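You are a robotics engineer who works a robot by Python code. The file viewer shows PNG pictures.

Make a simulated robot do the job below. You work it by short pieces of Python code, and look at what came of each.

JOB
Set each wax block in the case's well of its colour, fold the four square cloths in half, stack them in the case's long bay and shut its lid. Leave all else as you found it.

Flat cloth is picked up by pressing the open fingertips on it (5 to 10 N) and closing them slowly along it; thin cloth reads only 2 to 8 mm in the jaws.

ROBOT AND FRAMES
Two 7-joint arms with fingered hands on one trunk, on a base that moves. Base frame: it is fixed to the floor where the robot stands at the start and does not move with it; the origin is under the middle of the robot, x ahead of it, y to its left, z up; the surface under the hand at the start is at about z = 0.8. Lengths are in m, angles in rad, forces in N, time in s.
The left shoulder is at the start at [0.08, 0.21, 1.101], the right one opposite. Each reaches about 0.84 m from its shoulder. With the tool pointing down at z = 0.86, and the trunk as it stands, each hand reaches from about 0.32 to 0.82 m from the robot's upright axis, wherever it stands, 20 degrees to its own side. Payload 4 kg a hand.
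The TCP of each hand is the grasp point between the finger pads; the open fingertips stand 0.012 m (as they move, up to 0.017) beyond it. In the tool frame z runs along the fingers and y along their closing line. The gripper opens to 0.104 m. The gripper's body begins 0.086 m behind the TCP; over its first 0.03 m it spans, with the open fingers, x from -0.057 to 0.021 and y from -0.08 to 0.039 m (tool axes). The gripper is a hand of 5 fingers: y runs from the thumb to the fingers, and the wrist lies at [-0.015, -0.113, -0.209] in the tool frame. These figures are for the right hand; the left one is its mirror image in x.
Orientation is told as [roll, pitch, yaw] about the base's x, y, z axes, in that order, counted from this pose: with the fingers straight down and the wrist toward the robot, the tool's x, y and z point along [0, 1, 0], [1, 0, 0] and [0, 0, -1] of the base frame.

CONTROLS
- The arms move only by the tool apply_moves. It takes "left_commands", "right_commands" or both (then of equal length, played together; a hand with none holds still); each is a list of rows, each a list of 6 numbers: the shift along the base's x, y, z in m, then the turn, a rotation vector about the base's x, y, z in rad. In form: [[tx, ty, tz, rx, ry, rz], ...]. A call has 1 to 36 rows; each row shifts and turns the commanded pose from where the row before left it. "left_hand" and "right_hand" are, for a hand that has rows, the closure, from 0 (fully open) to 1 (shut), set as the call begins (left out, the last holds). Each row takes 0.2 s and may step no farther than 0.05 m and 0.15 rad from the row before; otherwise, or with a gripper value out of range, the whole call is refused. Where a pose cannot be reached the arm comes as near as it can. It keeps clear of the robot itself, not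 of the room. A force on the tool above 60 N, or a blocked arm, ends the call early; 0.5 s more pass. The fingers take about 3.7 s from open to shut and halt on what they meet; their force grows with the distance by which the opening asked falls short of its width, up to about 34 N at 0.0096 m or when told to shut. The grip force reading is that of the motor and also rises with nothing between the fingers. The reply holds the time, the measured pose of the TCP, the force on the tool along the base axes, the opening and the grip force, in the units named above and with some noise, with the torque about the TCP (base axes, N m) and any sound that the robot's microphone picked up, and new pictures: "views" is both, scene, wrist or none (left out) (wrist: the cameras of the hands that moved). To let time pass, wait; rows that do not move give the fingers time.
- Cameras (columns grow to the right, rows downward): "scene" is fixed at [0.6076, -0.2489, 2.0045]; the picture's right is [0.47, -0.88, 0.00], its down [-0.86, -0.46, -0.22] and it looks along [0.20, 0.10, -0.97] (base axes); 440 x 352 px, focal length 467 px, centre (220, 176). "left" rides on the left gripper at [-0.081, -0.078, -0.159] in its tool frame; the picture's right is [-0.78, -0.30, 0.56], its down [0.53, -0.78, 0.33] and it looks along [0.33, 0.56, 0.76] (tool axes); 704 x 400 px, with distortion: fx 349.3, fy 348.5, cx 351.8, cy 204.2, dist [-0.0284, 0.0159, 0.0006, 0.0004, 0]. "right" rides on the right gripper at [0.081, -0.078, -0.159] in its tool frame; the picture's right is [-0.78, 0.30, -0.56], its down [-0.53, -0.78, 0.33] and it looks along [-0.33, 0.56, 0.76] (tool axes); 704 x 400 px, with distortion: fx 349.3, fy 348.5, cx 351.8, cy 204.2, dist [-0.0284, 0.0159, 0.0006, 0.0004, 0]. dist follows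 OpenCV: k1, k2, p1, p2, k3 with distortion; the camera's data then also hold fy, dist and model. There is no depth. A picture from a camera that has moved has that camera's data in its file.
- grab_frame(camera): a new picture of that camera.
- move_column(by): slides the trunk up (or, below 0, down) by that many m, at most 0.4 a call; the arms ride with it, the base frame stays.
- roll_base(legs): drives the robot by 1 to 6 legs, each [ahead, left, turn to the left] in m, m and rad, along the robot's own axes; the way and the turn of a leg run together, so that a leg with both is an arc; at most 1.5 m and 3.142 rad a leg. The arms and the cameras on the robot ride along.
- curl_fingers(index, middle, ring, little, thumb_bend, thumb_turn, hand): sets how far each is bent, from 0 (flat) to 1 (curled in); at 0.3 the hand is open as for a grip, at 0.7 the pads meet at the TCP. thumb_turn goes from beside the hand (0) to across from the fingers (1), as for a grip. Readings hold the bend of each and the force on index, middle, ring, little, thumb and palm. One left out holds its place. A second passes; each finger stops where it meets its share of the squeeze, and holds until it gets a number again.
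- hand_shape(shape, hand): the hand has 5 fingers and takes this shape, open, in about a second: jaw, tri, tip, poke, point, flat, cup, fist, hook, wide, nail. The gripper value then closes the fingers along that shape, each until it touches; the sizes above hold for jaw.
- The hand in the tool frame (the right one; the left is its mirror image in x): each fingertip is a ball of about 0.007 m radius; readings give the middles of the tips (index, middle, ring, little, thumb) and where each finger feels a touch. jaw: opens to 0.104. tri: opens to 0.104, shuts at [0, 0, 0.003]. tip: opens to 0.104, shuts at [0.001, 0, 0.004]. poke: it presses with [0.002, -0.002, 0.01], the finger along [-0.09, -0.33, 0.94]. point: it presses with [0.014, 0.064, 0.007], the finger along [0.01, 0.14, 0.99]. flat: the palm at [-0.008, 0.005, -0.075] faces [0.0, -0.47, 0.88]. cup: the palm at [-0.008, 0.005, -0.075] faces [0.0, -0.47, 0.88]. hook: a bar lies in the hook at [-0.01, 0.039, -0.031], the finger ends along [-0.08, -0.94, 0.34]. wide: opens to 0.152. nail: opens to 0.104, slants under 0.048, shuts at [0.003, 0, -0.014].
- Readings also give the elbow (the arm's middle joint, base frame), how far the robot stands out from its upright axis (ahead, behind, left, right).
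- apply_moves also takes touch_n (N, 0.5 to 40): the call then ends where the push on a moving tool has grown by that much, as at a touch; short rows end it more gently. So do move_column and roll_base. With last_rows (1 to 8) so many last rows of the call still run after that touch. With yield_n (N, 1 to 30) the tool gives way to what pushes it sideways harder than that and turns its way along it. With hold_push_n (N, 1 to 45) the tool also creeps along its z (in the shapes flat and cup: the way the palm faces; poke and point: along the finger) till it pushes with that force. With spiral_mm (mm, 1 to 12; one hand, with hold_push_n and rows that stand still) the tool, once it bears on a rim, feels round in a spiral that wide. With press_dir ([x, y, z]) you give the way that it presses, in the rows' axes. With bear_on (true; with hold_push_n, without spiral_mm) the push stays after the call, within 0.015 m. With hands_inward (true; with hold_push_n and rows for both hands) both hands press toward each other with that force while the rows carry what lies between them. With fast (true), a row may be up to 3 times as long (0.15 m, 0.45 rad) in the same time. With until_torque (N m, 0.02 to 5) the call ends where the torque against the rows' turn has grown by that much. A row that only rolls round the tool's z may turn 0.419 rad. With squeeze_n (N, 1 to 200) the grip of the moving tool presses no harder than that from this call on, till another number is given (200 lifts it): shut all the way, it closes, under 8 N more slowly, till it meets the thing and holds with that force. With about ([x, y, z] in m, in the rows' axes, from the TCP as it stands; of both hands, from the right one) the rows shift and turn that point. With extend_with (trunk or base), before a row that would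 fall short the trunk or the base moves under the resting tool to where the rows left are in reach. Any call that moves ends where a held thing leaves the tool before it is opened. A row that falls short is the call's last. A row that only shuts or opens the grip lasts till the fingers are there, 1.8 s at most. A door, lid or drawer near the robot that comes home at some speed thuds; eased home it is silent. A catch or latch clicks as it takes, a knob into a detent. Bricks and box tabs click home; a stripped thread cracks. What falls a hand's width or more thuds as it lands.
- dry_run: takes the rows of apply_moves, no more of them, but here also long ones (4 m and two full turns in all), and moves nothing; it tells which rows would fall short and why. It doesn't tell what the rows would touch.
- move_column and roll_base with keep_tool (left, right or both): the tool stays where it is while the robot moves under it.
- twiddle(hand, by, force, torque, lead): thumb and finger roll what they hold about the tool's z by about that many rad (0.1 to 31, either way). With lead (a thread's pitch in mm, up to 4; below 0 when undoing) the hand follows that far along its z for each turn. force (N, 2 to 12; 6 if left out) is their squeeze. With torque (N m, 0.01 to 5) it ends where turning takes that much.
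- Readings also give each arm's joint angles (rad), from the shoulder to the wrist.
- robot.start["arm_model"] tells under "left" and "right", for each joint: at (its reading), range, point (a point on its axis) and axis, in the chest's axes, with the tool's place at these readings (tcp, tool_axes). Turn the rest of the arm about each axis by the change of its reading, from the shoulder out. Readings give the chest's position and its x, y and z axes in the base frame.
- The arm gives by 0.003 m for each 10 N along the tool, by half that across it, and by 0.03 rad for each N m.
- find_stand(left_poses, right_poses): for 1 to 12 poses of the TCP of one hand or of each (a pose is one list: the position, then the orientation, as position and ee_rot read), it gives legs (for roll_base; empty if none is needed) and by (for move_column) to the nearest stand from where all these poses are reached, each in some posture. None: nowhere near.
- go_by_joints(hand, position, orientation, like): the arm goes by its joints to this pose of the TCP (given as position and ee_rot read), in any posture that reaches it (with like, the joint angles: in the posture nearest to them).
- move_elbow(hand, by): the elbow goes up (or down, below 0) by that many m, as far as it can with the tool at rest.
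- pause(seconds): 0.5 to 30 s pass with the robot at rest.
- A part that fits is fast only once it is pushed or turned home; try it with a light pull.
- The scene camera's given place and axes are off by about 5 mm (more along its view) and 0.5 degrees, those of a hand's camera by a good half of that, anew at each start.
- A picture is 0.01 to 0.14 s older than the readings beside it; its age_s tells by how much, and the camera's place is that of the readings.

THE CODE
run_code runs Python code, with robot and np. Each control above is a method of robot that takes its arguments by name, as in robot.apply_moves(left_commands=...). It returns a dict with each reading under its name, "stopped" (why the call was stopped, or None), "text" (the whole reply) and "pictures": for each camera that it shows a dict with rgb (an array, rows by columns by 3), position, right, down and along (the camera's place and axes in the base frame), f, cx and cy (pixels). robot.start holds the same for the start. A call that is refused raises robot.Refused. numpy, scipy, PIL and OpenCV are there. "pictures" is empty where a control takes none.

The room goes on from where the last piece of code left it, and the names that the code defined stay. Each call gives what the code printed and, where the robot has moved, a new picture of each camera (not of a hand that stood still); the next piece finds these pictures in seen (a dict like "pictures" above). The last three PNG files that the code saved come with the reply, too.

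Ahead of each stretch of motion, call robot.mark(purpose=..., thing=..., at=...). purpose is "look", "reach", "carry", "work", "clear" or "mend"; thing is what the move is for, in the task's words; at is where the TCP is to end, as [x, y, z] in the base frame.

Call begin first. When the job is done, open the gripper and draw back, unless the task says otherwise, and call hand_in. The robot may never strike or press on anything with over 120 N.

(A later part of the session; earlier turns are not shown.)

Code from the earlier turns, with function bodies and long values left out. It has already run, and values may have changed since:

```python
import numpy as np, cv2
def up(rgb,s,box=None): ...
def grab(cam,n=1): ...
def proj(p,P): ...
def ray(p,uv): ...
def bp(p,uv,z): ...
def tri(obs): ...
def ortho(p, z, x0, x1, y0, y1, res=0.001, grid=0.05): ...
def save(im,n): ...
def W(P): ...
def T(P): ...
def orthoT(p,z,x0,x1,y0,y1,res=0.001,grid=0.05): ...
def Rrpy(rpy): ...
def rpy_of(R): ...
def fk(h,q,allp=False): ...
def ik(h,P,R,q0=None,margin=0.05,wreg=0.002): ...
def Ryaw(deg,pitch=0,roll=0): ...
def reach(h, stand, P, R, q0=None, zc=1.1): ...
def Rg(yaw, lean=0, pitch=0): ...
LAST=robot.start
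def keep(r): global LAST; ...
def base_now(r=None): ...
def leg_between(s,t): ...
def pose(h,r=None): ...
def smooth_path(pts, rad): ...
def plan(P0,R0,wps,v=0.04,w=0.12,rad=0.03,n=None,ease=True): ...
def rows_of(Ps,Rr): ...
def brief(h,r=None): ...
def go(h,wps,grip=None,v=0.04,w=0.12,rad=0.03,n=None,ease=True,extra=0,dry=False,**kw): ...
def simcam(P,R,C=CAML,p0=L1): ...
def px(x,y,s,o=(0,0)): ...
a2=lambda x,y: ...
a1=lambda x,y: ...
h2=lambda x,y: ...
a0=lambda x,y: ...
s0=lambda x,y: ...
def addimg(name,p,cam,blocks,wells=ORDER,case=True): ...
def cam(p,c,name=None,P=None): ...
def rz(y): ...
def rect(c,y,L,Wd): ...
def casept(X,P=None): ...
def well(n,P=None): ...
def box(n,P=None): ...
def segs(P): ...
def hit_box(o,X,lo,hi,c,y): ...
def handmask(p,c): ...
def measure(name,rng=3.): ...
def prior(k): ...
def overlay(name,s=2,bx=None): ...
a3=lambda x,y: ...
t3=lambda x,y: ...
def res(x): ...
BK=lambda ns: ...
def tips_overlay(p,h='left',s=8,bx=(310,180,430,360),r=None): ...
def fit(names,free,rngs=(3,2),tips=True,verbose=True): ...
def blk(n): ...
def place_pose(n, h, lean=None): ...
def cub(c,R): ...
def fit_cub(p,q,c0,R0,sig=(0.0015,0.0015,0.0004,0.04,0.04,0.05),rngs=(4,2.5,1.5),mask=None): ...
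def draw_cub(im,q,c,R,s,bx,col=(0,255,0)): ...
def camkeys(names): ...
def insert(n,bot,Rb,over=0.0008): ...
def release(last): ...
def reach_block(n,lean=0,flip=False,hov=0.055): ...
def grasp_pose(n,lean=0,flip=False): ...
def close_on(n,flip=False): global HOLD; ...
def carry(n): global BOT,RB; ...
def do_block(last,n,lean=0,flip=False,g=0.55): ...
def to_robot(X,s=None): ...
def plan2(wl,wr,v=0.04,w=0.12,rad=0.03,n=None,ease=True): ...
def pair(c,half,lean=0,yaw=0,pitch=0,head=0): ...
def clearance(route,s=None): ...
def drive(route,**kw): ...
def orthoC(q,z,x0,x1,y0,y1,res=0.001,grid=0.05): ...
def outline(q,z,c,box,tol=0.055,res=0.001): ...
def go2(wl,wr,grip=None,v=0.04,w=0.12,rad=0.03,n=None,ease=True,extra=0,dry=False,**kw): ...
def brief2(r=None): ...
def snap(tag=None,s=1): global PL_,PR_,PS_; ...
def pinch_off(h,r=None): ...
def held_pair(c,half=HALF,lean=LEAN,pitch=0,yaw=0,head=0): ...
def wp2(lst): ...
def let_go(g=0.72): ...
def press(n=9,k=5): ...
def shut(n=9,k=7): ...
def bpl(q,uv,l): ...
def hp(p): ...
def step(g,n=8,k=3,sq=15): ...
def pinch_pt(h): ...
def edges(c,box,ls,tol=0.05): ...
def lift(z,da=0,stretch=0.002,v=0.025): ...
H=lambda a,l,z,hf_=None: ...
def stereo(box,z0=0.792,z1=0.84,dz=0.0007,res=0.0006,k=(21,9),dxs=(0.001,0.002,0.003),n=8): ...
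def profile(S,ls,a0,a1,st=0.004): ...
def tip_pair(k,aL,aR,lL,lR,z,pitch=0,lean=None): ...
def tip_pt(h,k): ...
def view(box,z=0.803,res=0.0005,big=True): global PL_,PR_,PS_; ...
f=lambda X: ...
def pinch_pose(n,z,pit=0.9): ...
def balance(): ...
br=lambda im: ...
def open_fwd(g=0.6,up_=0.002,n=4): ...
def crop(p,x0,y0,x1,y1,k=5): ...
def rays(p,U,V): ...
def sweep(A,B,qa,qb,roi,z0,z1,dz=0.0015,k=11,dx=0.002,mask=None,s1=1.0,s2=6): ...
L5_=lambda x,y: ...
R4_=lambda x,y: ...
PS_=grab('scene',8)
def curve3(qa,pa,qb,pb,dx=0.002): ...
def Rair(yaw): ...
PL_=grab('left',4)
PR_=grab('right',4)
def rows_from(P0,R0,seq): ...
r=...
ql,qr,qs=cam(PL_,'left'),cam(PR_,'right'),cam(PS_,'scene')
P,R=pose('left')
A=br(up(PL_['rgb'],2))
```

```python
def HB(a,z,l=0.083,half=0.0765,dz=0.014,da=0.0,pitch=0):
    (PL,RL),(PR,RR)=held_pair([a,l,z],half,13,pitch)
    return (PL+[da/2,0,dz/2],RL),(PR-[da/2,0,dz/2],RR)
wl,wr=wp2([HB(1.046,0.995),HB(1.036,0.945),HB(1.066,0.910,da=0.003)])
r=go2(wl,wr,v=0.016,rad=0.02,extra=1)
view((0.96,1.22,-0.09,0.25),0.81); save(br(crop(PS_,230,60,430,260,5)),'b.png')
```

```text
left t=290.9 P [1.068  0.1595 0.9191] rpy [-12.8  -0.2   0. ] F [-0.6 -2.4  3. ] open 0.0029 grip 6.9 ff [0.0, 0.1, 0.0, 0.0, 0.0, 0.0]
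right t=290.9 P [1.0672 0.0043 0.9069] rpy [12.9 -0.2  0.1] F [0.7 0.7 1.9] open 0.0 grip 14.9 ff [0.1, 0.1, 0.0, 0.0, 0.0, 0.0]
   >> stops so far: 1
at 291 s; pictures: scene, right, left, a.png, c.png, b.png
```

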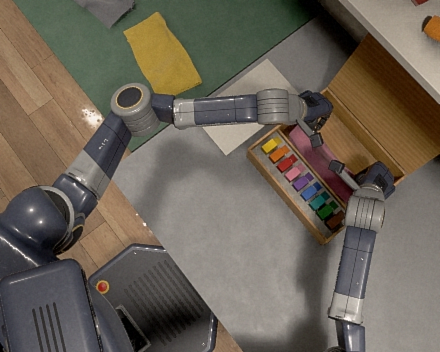

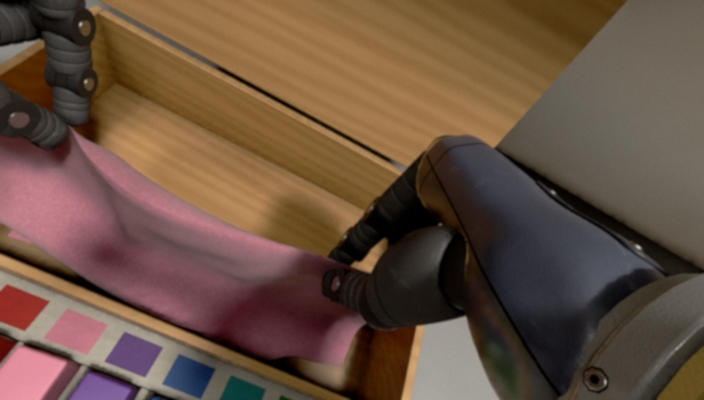

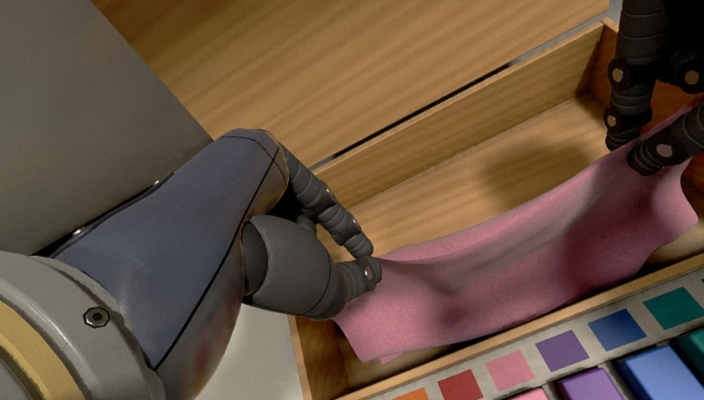

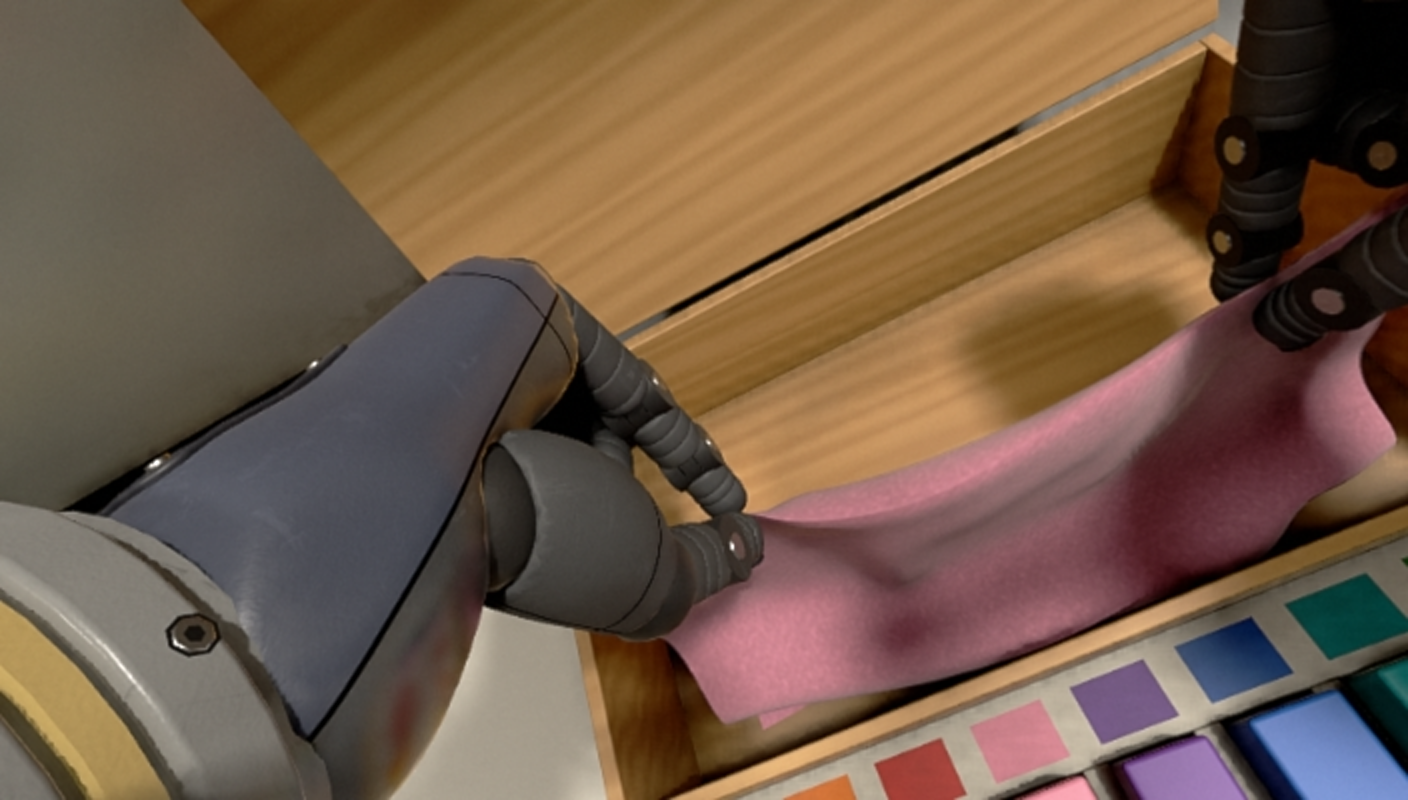

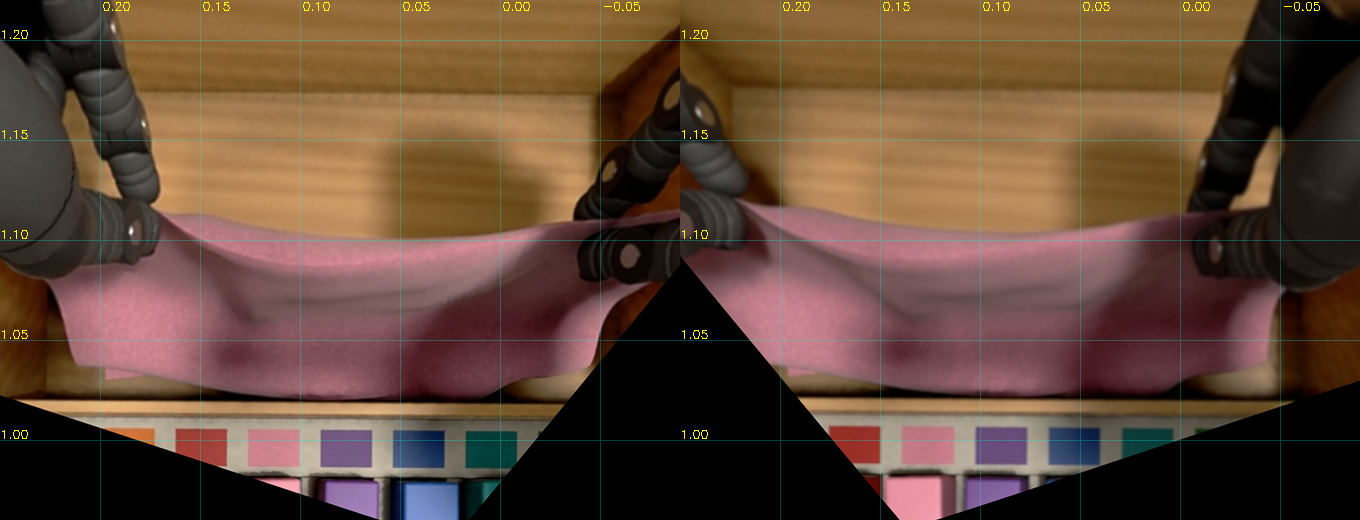

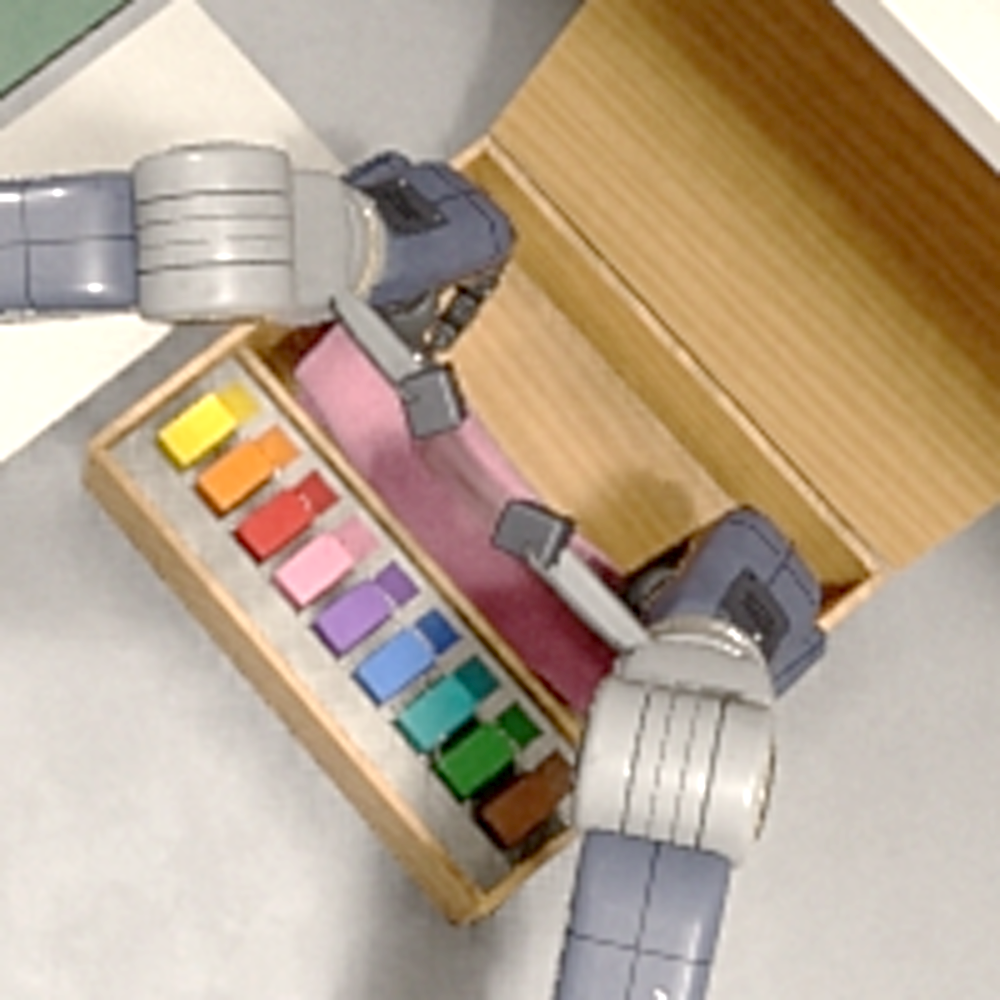

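```python
wl,wr=wp2([HB(1.102,0.872,half=0.078,da=0.005,dz=0.011),HB(1.124,0.829,half=0.078,da=0.005,dz=0.008)])
r=go2(wl,wr,v=0.016,rad=0.02,extra=1)
view((0.96,1.22,-0.09,0.25),0.81); save(br(up(PR_['rgb'],2)),'b.png')
```

```text
left t=293.5 P [1.1263 0.1635 0.8356] rpy [-13.2   0.2   0.1] F [ 2.6 -1.6 -0.2] open 0.0029 grip 6.9 ff [0.0, 0.0, 0.0, 0.0, 0.1, 0.0]
right t=293.5 P [1.1238 0.0038 0.8291] rpy [13.   0.1  0.1] F [1.2 1.4 2.2] open 0.0 grip 15.2 ff [0.0, 0.1, 0.0, 0.1, 0.1, 0.1]
   >> stops so far: 1
at 294 s; pictures: scene, right, left, a.png, c.png, b.png
```

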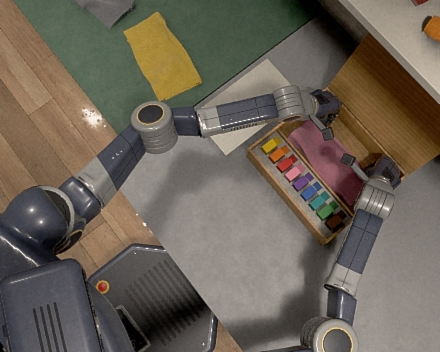

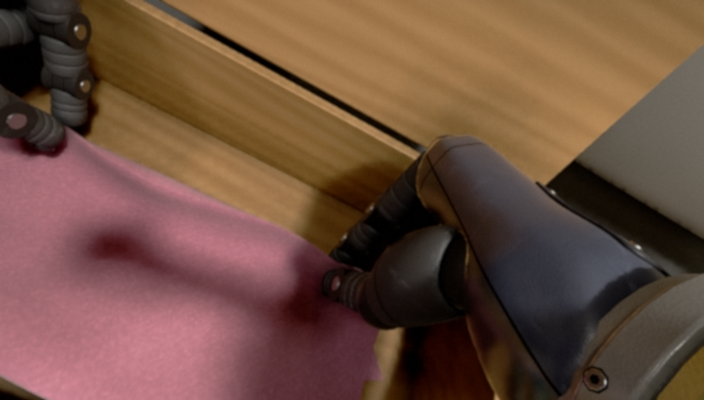

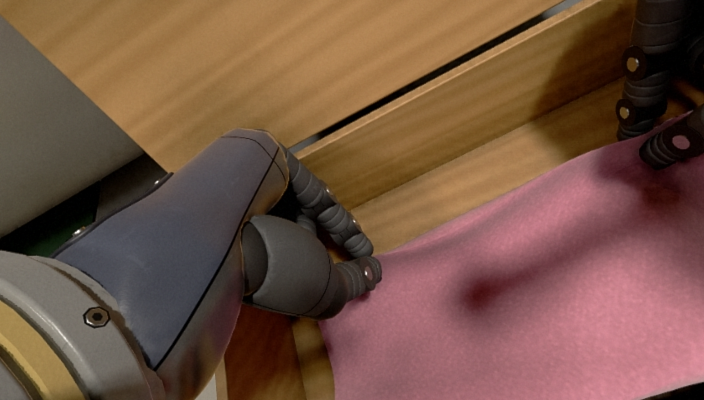

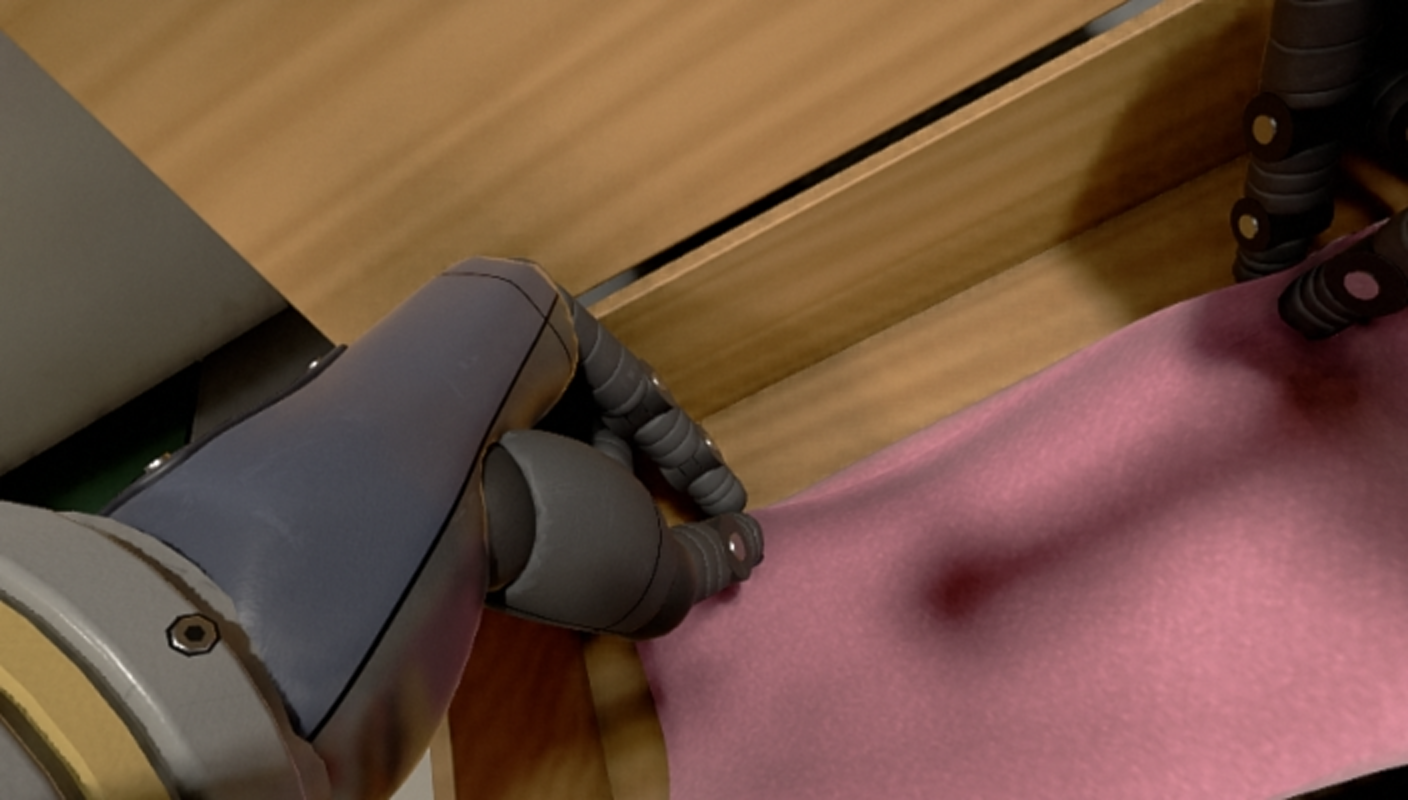

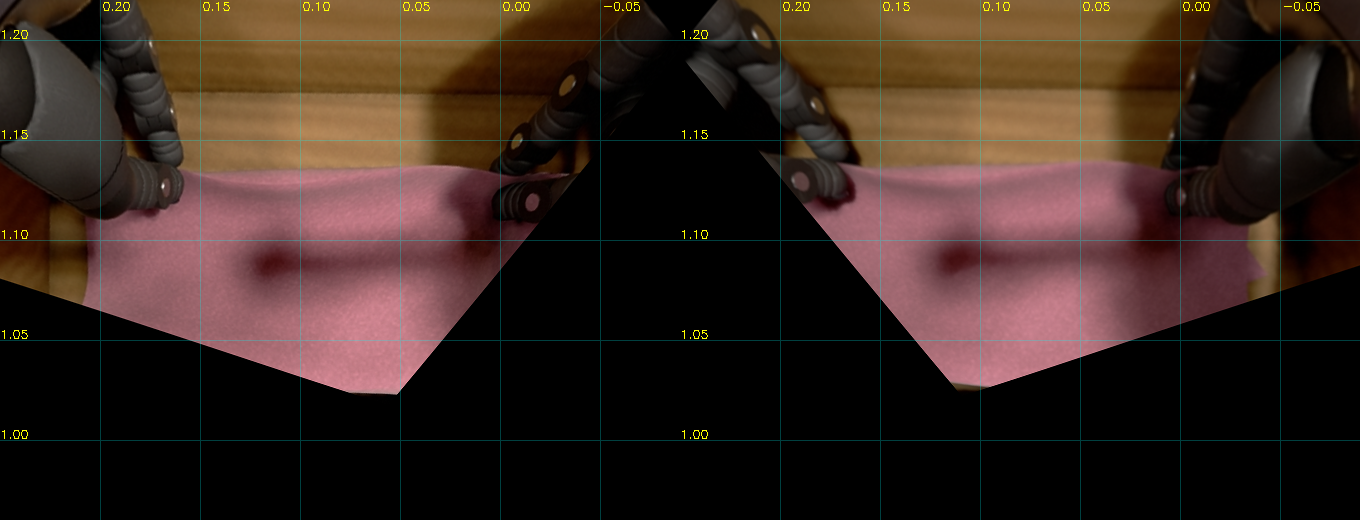

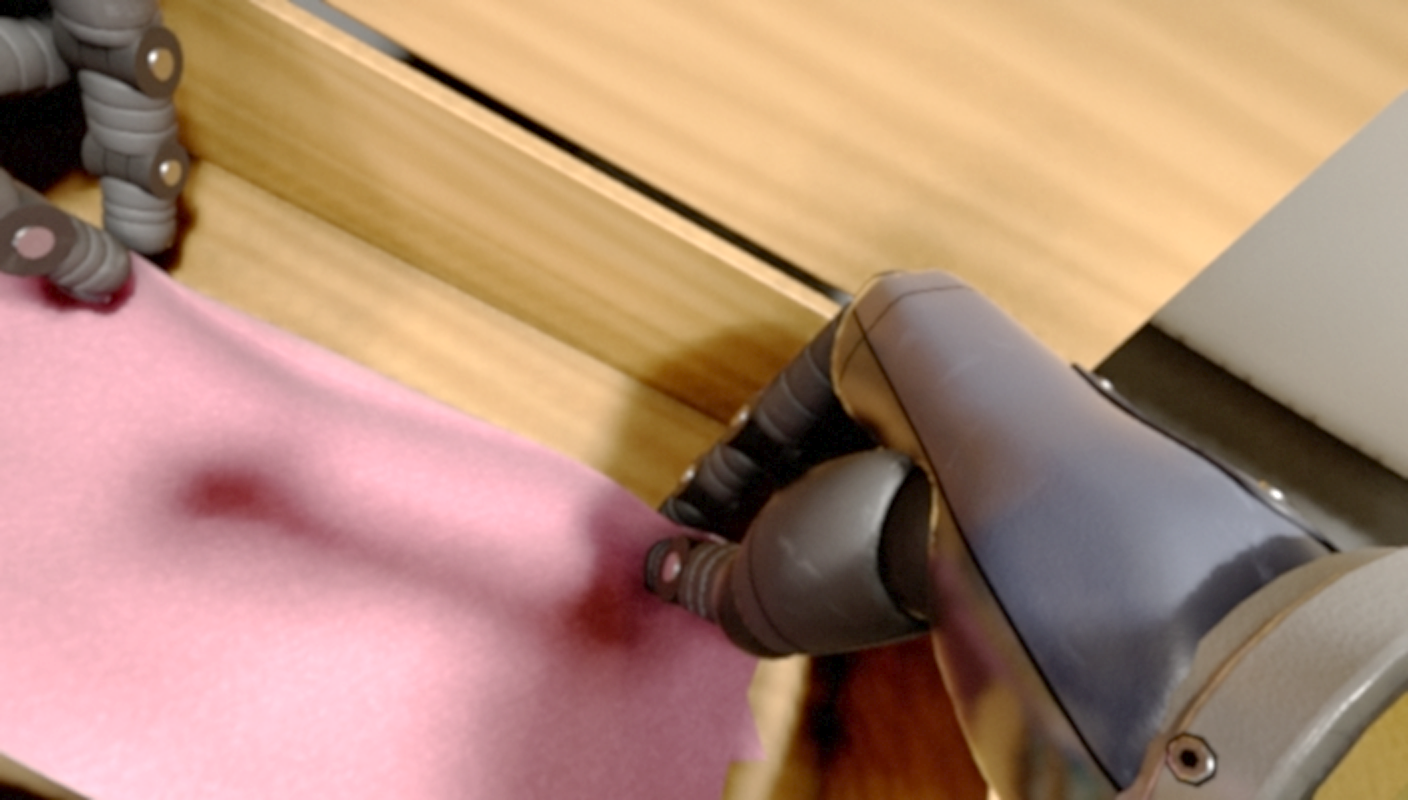

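```python
PR_=grab('right',12); PS_=grab('scene',12); qr=cam(PR_,'right')
g=PR_['rgb'][290:400,230:430].astype(float); g=np.clip((g/ g.max())**0.6*255,0,255).astype(np.uint8)
save(up(g,7),'a.png'); save(br(crop(PS_,270,100,390,230,8)),'b.png')
for u in [(382,379),(364,380),(374,345),(376,335),(362,399)]: print(u,np.round(bp(qr,u,0.81),4))
```

```text
(382, 379) [ 1.083  -0.0432  0.81  ]
(364, 380) [ 1.079  -0.0332  0.81  ]
(374, 345) [ 1.0981 -0.0336  0.81  ]
(376, 335) [ 1.1037 -0.0333  0.81  ]
(362, 399) [ 1.07   -0.0349  0.81  ]
at 294 s; pictures: a.png, b.png
```

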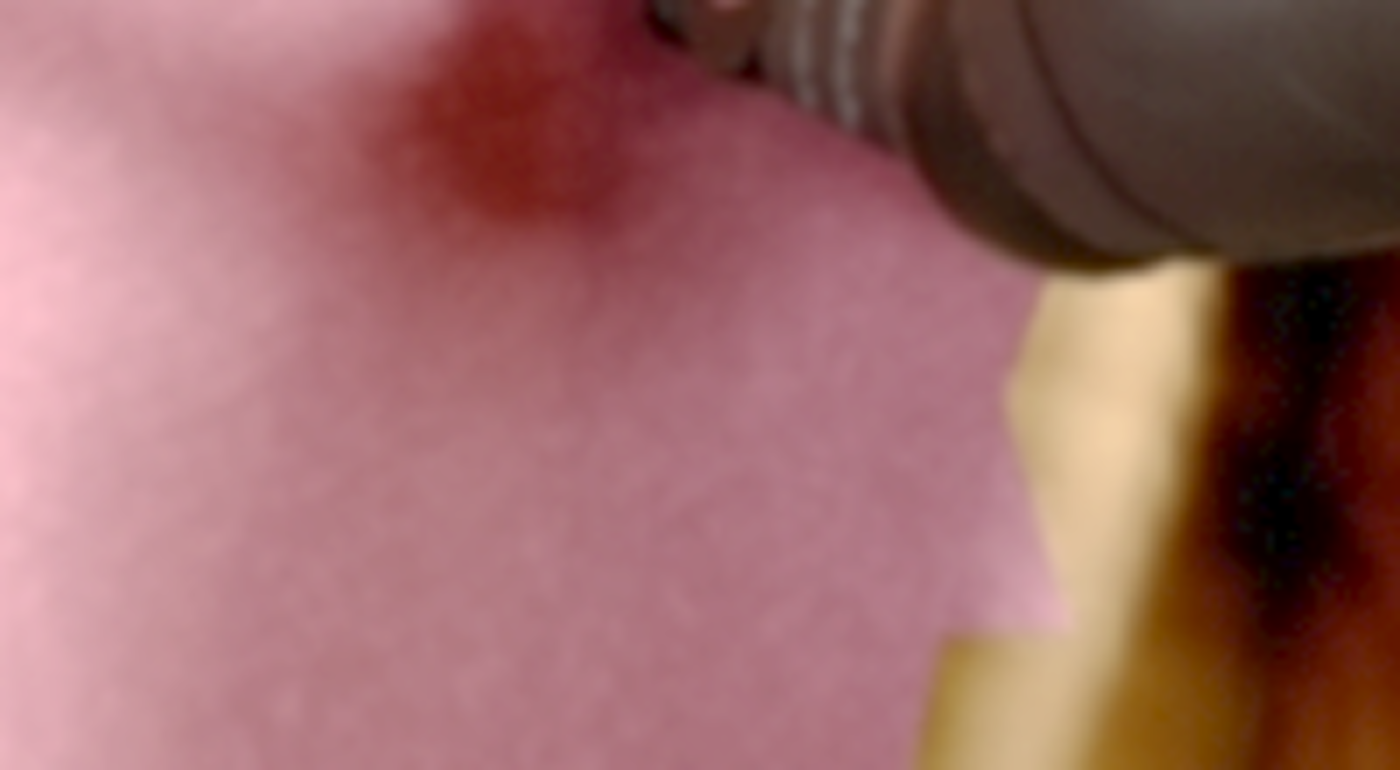

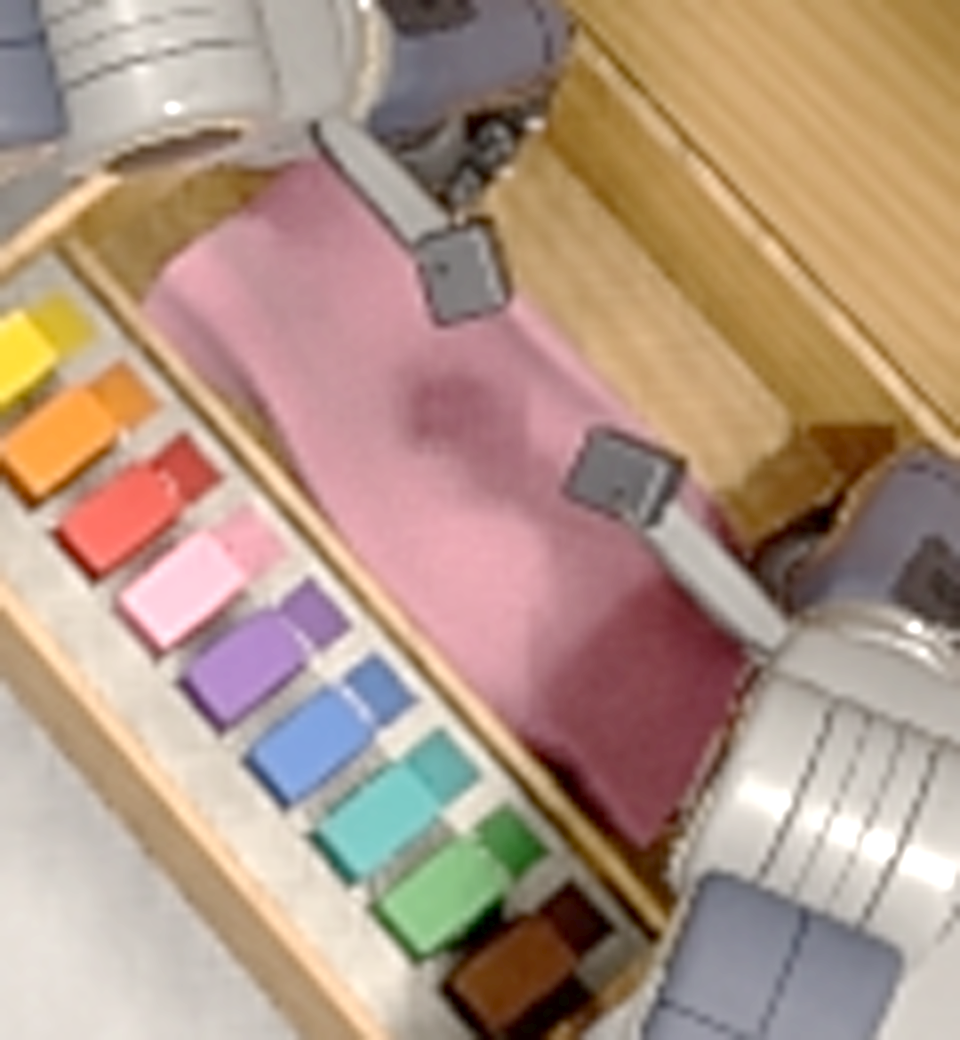

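```python
robot.mark(purpose="mend",thing="pink cloth (turned-in corner)",at=W(np.array([0.89,0.159,1.0])).tolist())
wl,wr=wp2([HB(1.098,0.885,half=0.077),HB(1.065,0.96,half=0.077),HB(1.03,1.03,half=0.077),HB(0.91,1.03,half=0.077),HB(0.865,1.0,half=0.077)])
go2(wl,wr,v=0.024,rad=0.03,dry=True)
r=go2(wl,wr,v=0.024,rad=0.03,extra=1)
for i in range(3): grab('scene',6)
view((0.76,1.02,-0.09,0.25),0.88); save(br(crop(PS_,180,110,380,310,5)),'b.png')
```

```text
18 ['every row is in reach']
left t=298.2 P [0.8654 0.1617 1.0104] rpy [-13.2   0.1   0.2] F [ 1.  -1.  -0.7] open 0.0032 grip 7.1 ff [0.0, 0.0, 0.0, 0.0, 0.1, 0.0]
right t=298.2 P [0.8673 0.0041 0.9969] rpy [13.1  0.  -0.1] F [3.3 1.  0.8] open 0.0 grip 14.7 ff [0.0, 0.1, 0.0, 0.1, 0.0, 0.0]
   >> stops so far: 1
at 300 s; pictures: scene, right, left, a.png, c.png, b.png
```

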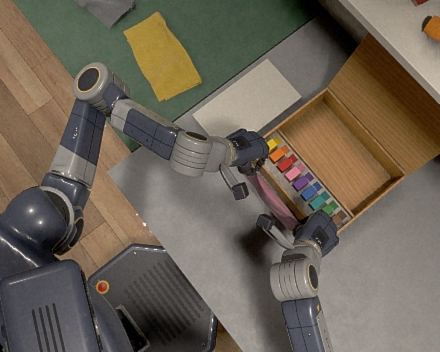

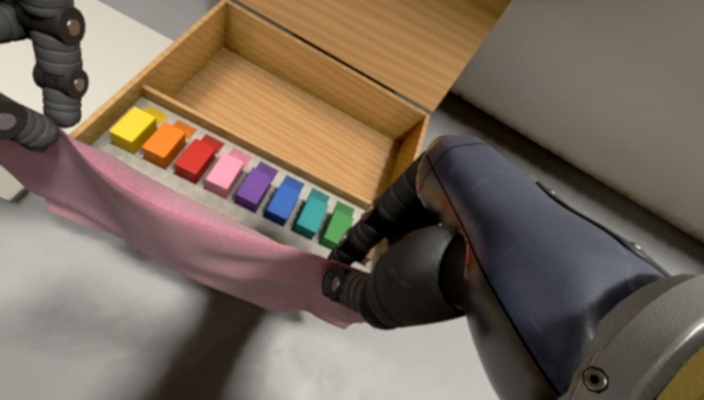

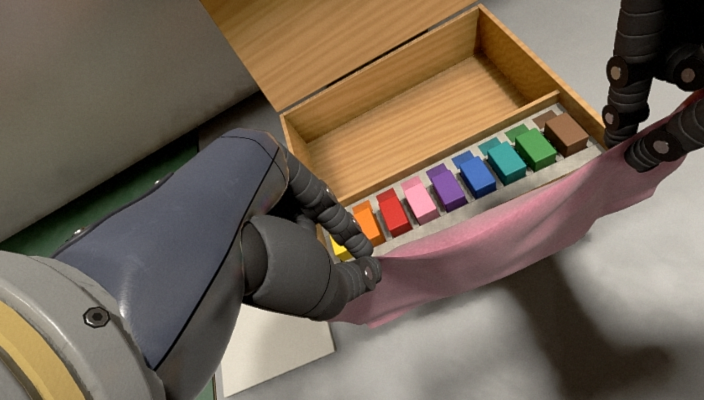

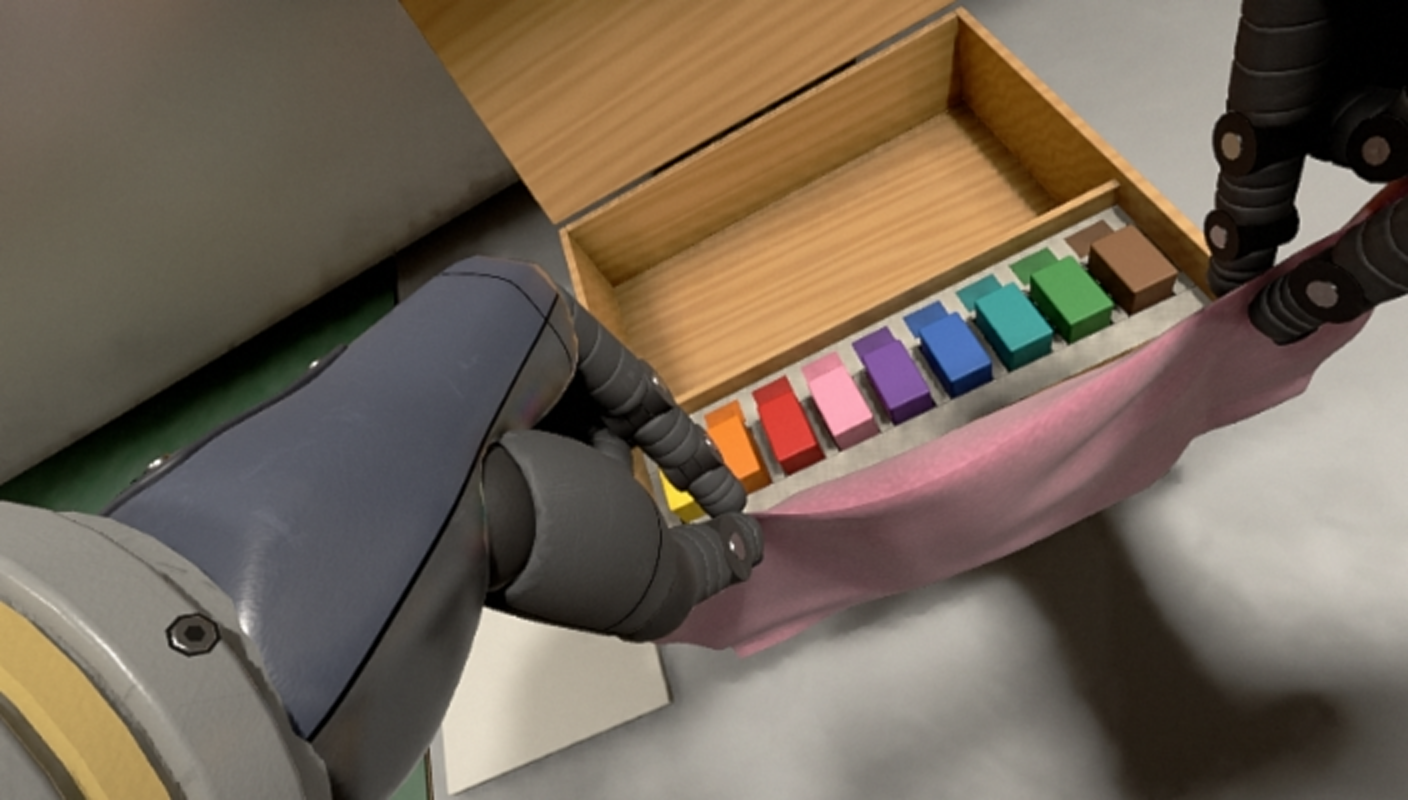

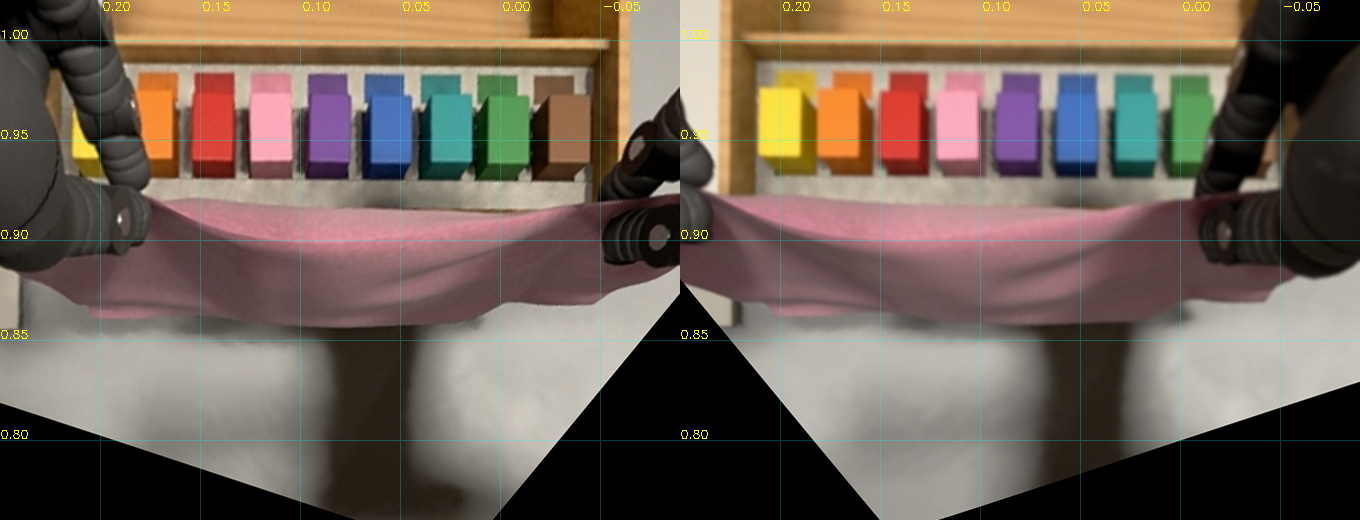

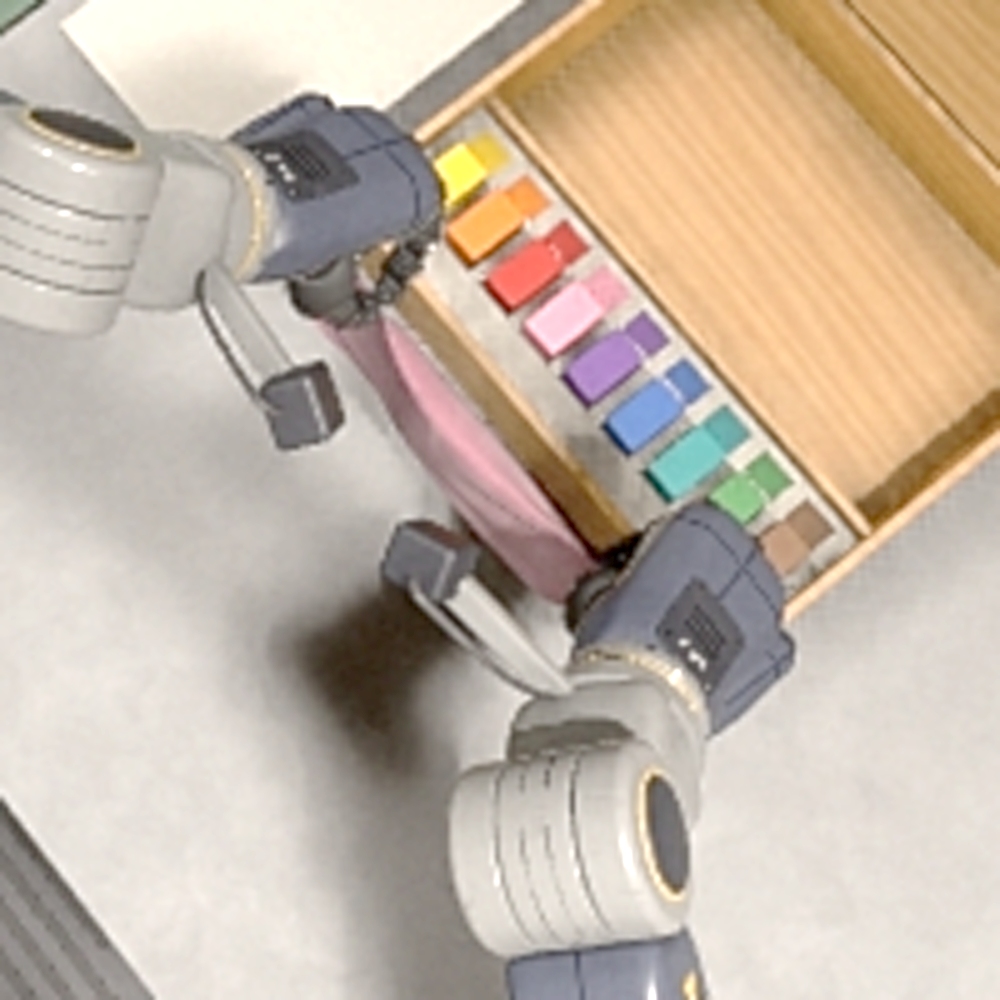

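```python
robot.mark(purpose="carry",thing="pink cloth",at=W(np.array([1.13,0.161,0.835])).tolist())
wl,wr=wp2([HB(0.872,0.947,half=0.077,dz=0.012),HB(0.96,0.943,half=0.077,da=0.003,dz=0.01),HB(1.045,0.93,half=0.0775,da=0.006,dz=0.008)])
r=go2(wl,wr,v=0.02,rad=0.025,extra=1)
view((0.94,1.2,-0.09,0.25),0.866); save(br(crop(PS_,230,90,410,260,6)),'b.png')
```

```text
left t=302.8 P [1.048  0.1617 0.9363] rpy [-12.7   0.   -0.4] F [0.2 0.2 2.8] open 0.0035 grip 6.6 ff [0.0, 0.1, 0.0, 0.0, 0.0, 0.1]
right t=302.8 P [1.0444 0.004  0.9298] rpy [13.1  0.1  0. ] F [0.8 1.1 0. ] open 0.0 grip 14.9 ff [0.0, 0.1, 0.0, 0.0, 0.1, 0.0]
   >> stops so far: 1
at 304 s; pictures: scene, right, left, a.png, c.png, b.png
```

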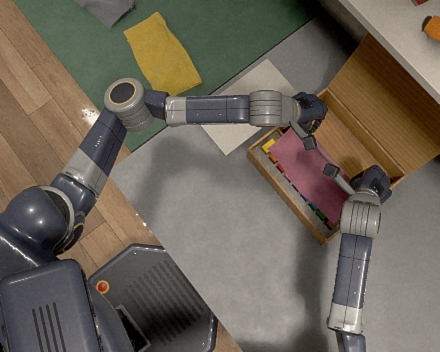

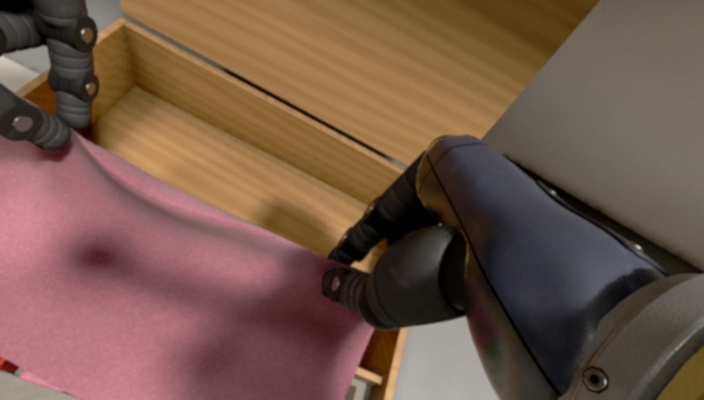

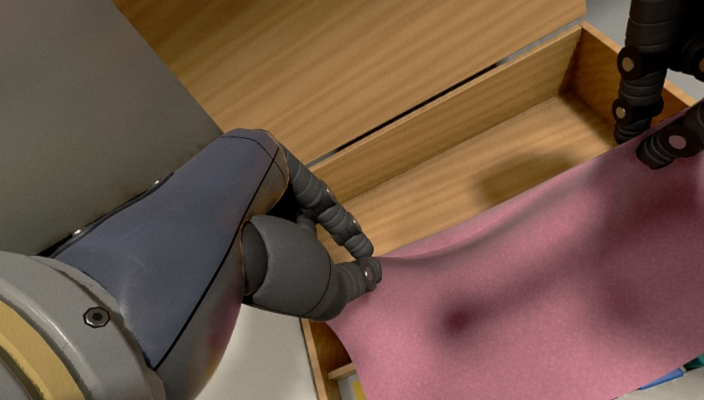

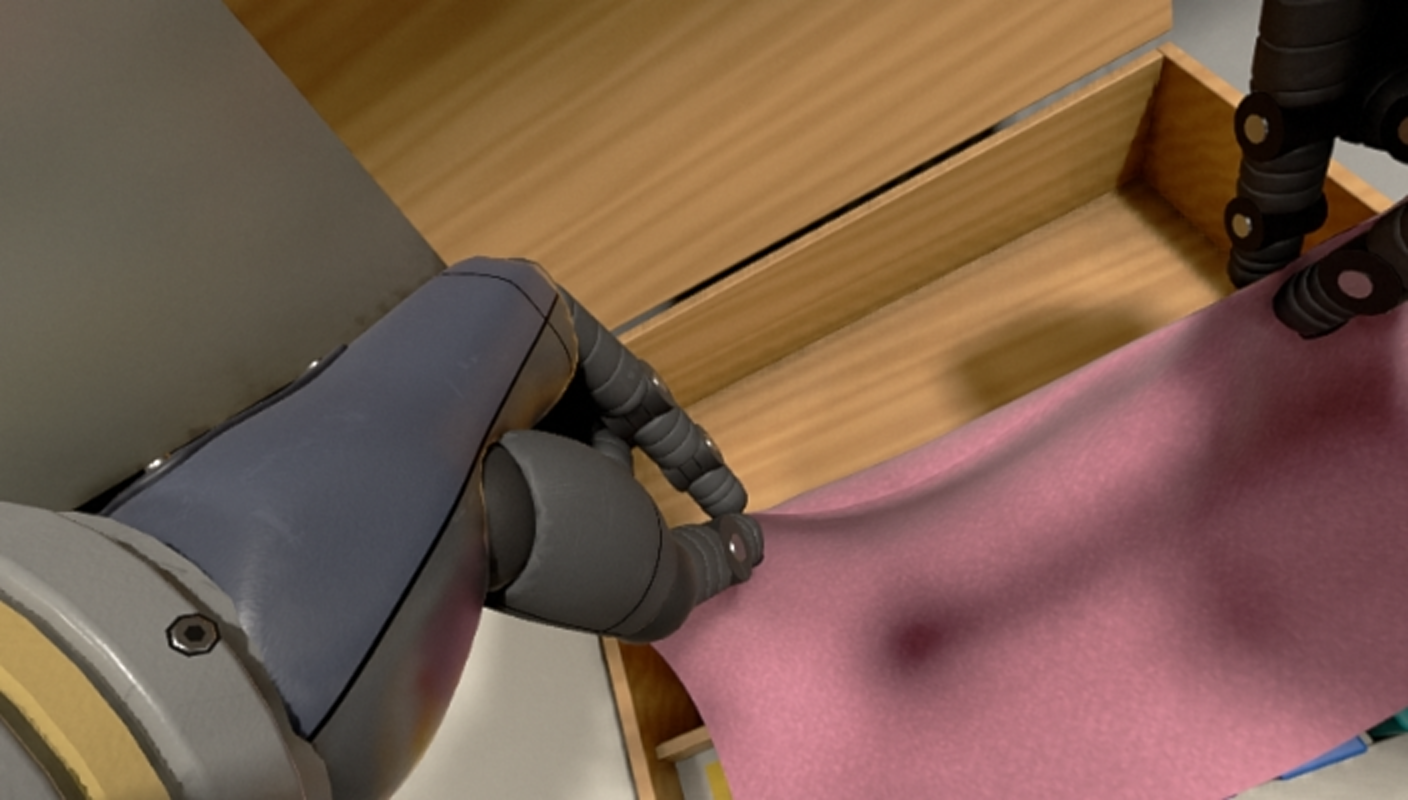

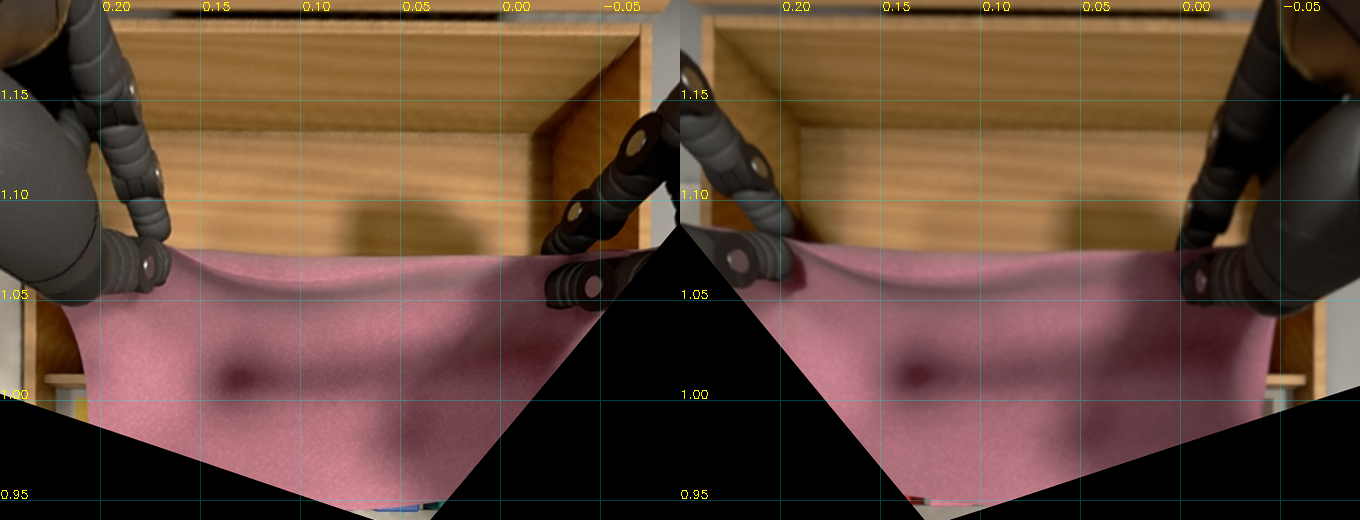

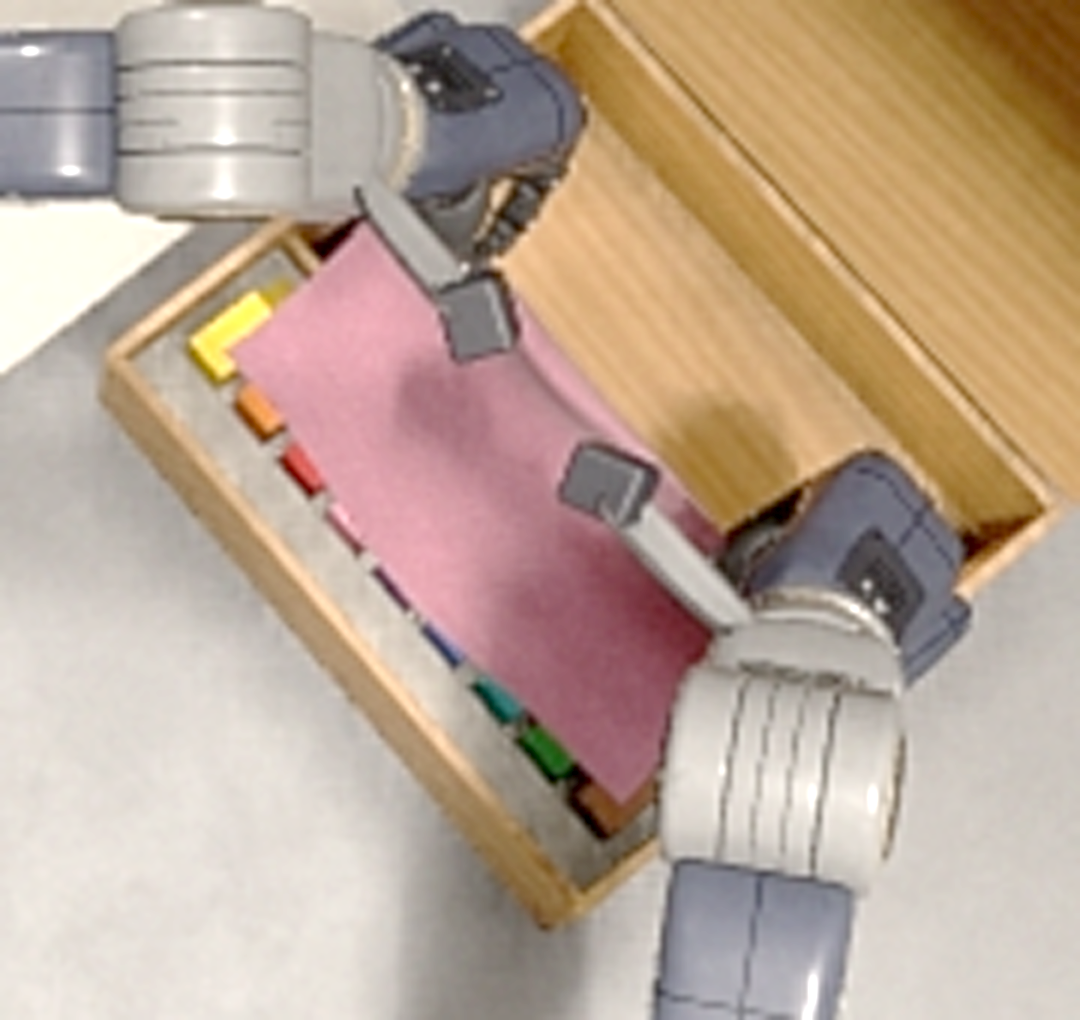

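```python
wl,wr=wp2([HB(1.078,0.895,half=0.0775,da=0.006,dz=0.008),HB(1.108,0.858,half=0.078,da=0.006,dz=0.006),HB(1.128,0.829,half=0.078,da=0.005,dz=0.005)])
r=go2(wl,wr,v=0.014,rad=0.02,extra=2)
view((0.96,1.22,-0.09,0.25),0.81); save(br(crop(PS_,250,90,410,250,6)),'b.png'); save(br(up(PR_['rgb'],2)),'a.png')
```

```text
left t=306.9 P [1.1307 0.1625 0.8338] rpy [-13.   -0.3   0. ] F [-0.6 -1.   2.2] open 0.0035 grip 7.4 ff [0.1, 0.1, 0.1, 0.0, 0.1, 0.1]
right t=306.9 P [1.1295 0.0043 0.8304] rpy [12.8 -0.2  0.1] F [0.8 2.3 2. ] open 0.0 grip 15.0 ff [0.0, 0.1, 0.1, 0.0, 0.0, 0.0]
   >> stops so far: 1
at 307 s; pictures: scene, right, left, c.png, b.png, a.png
```

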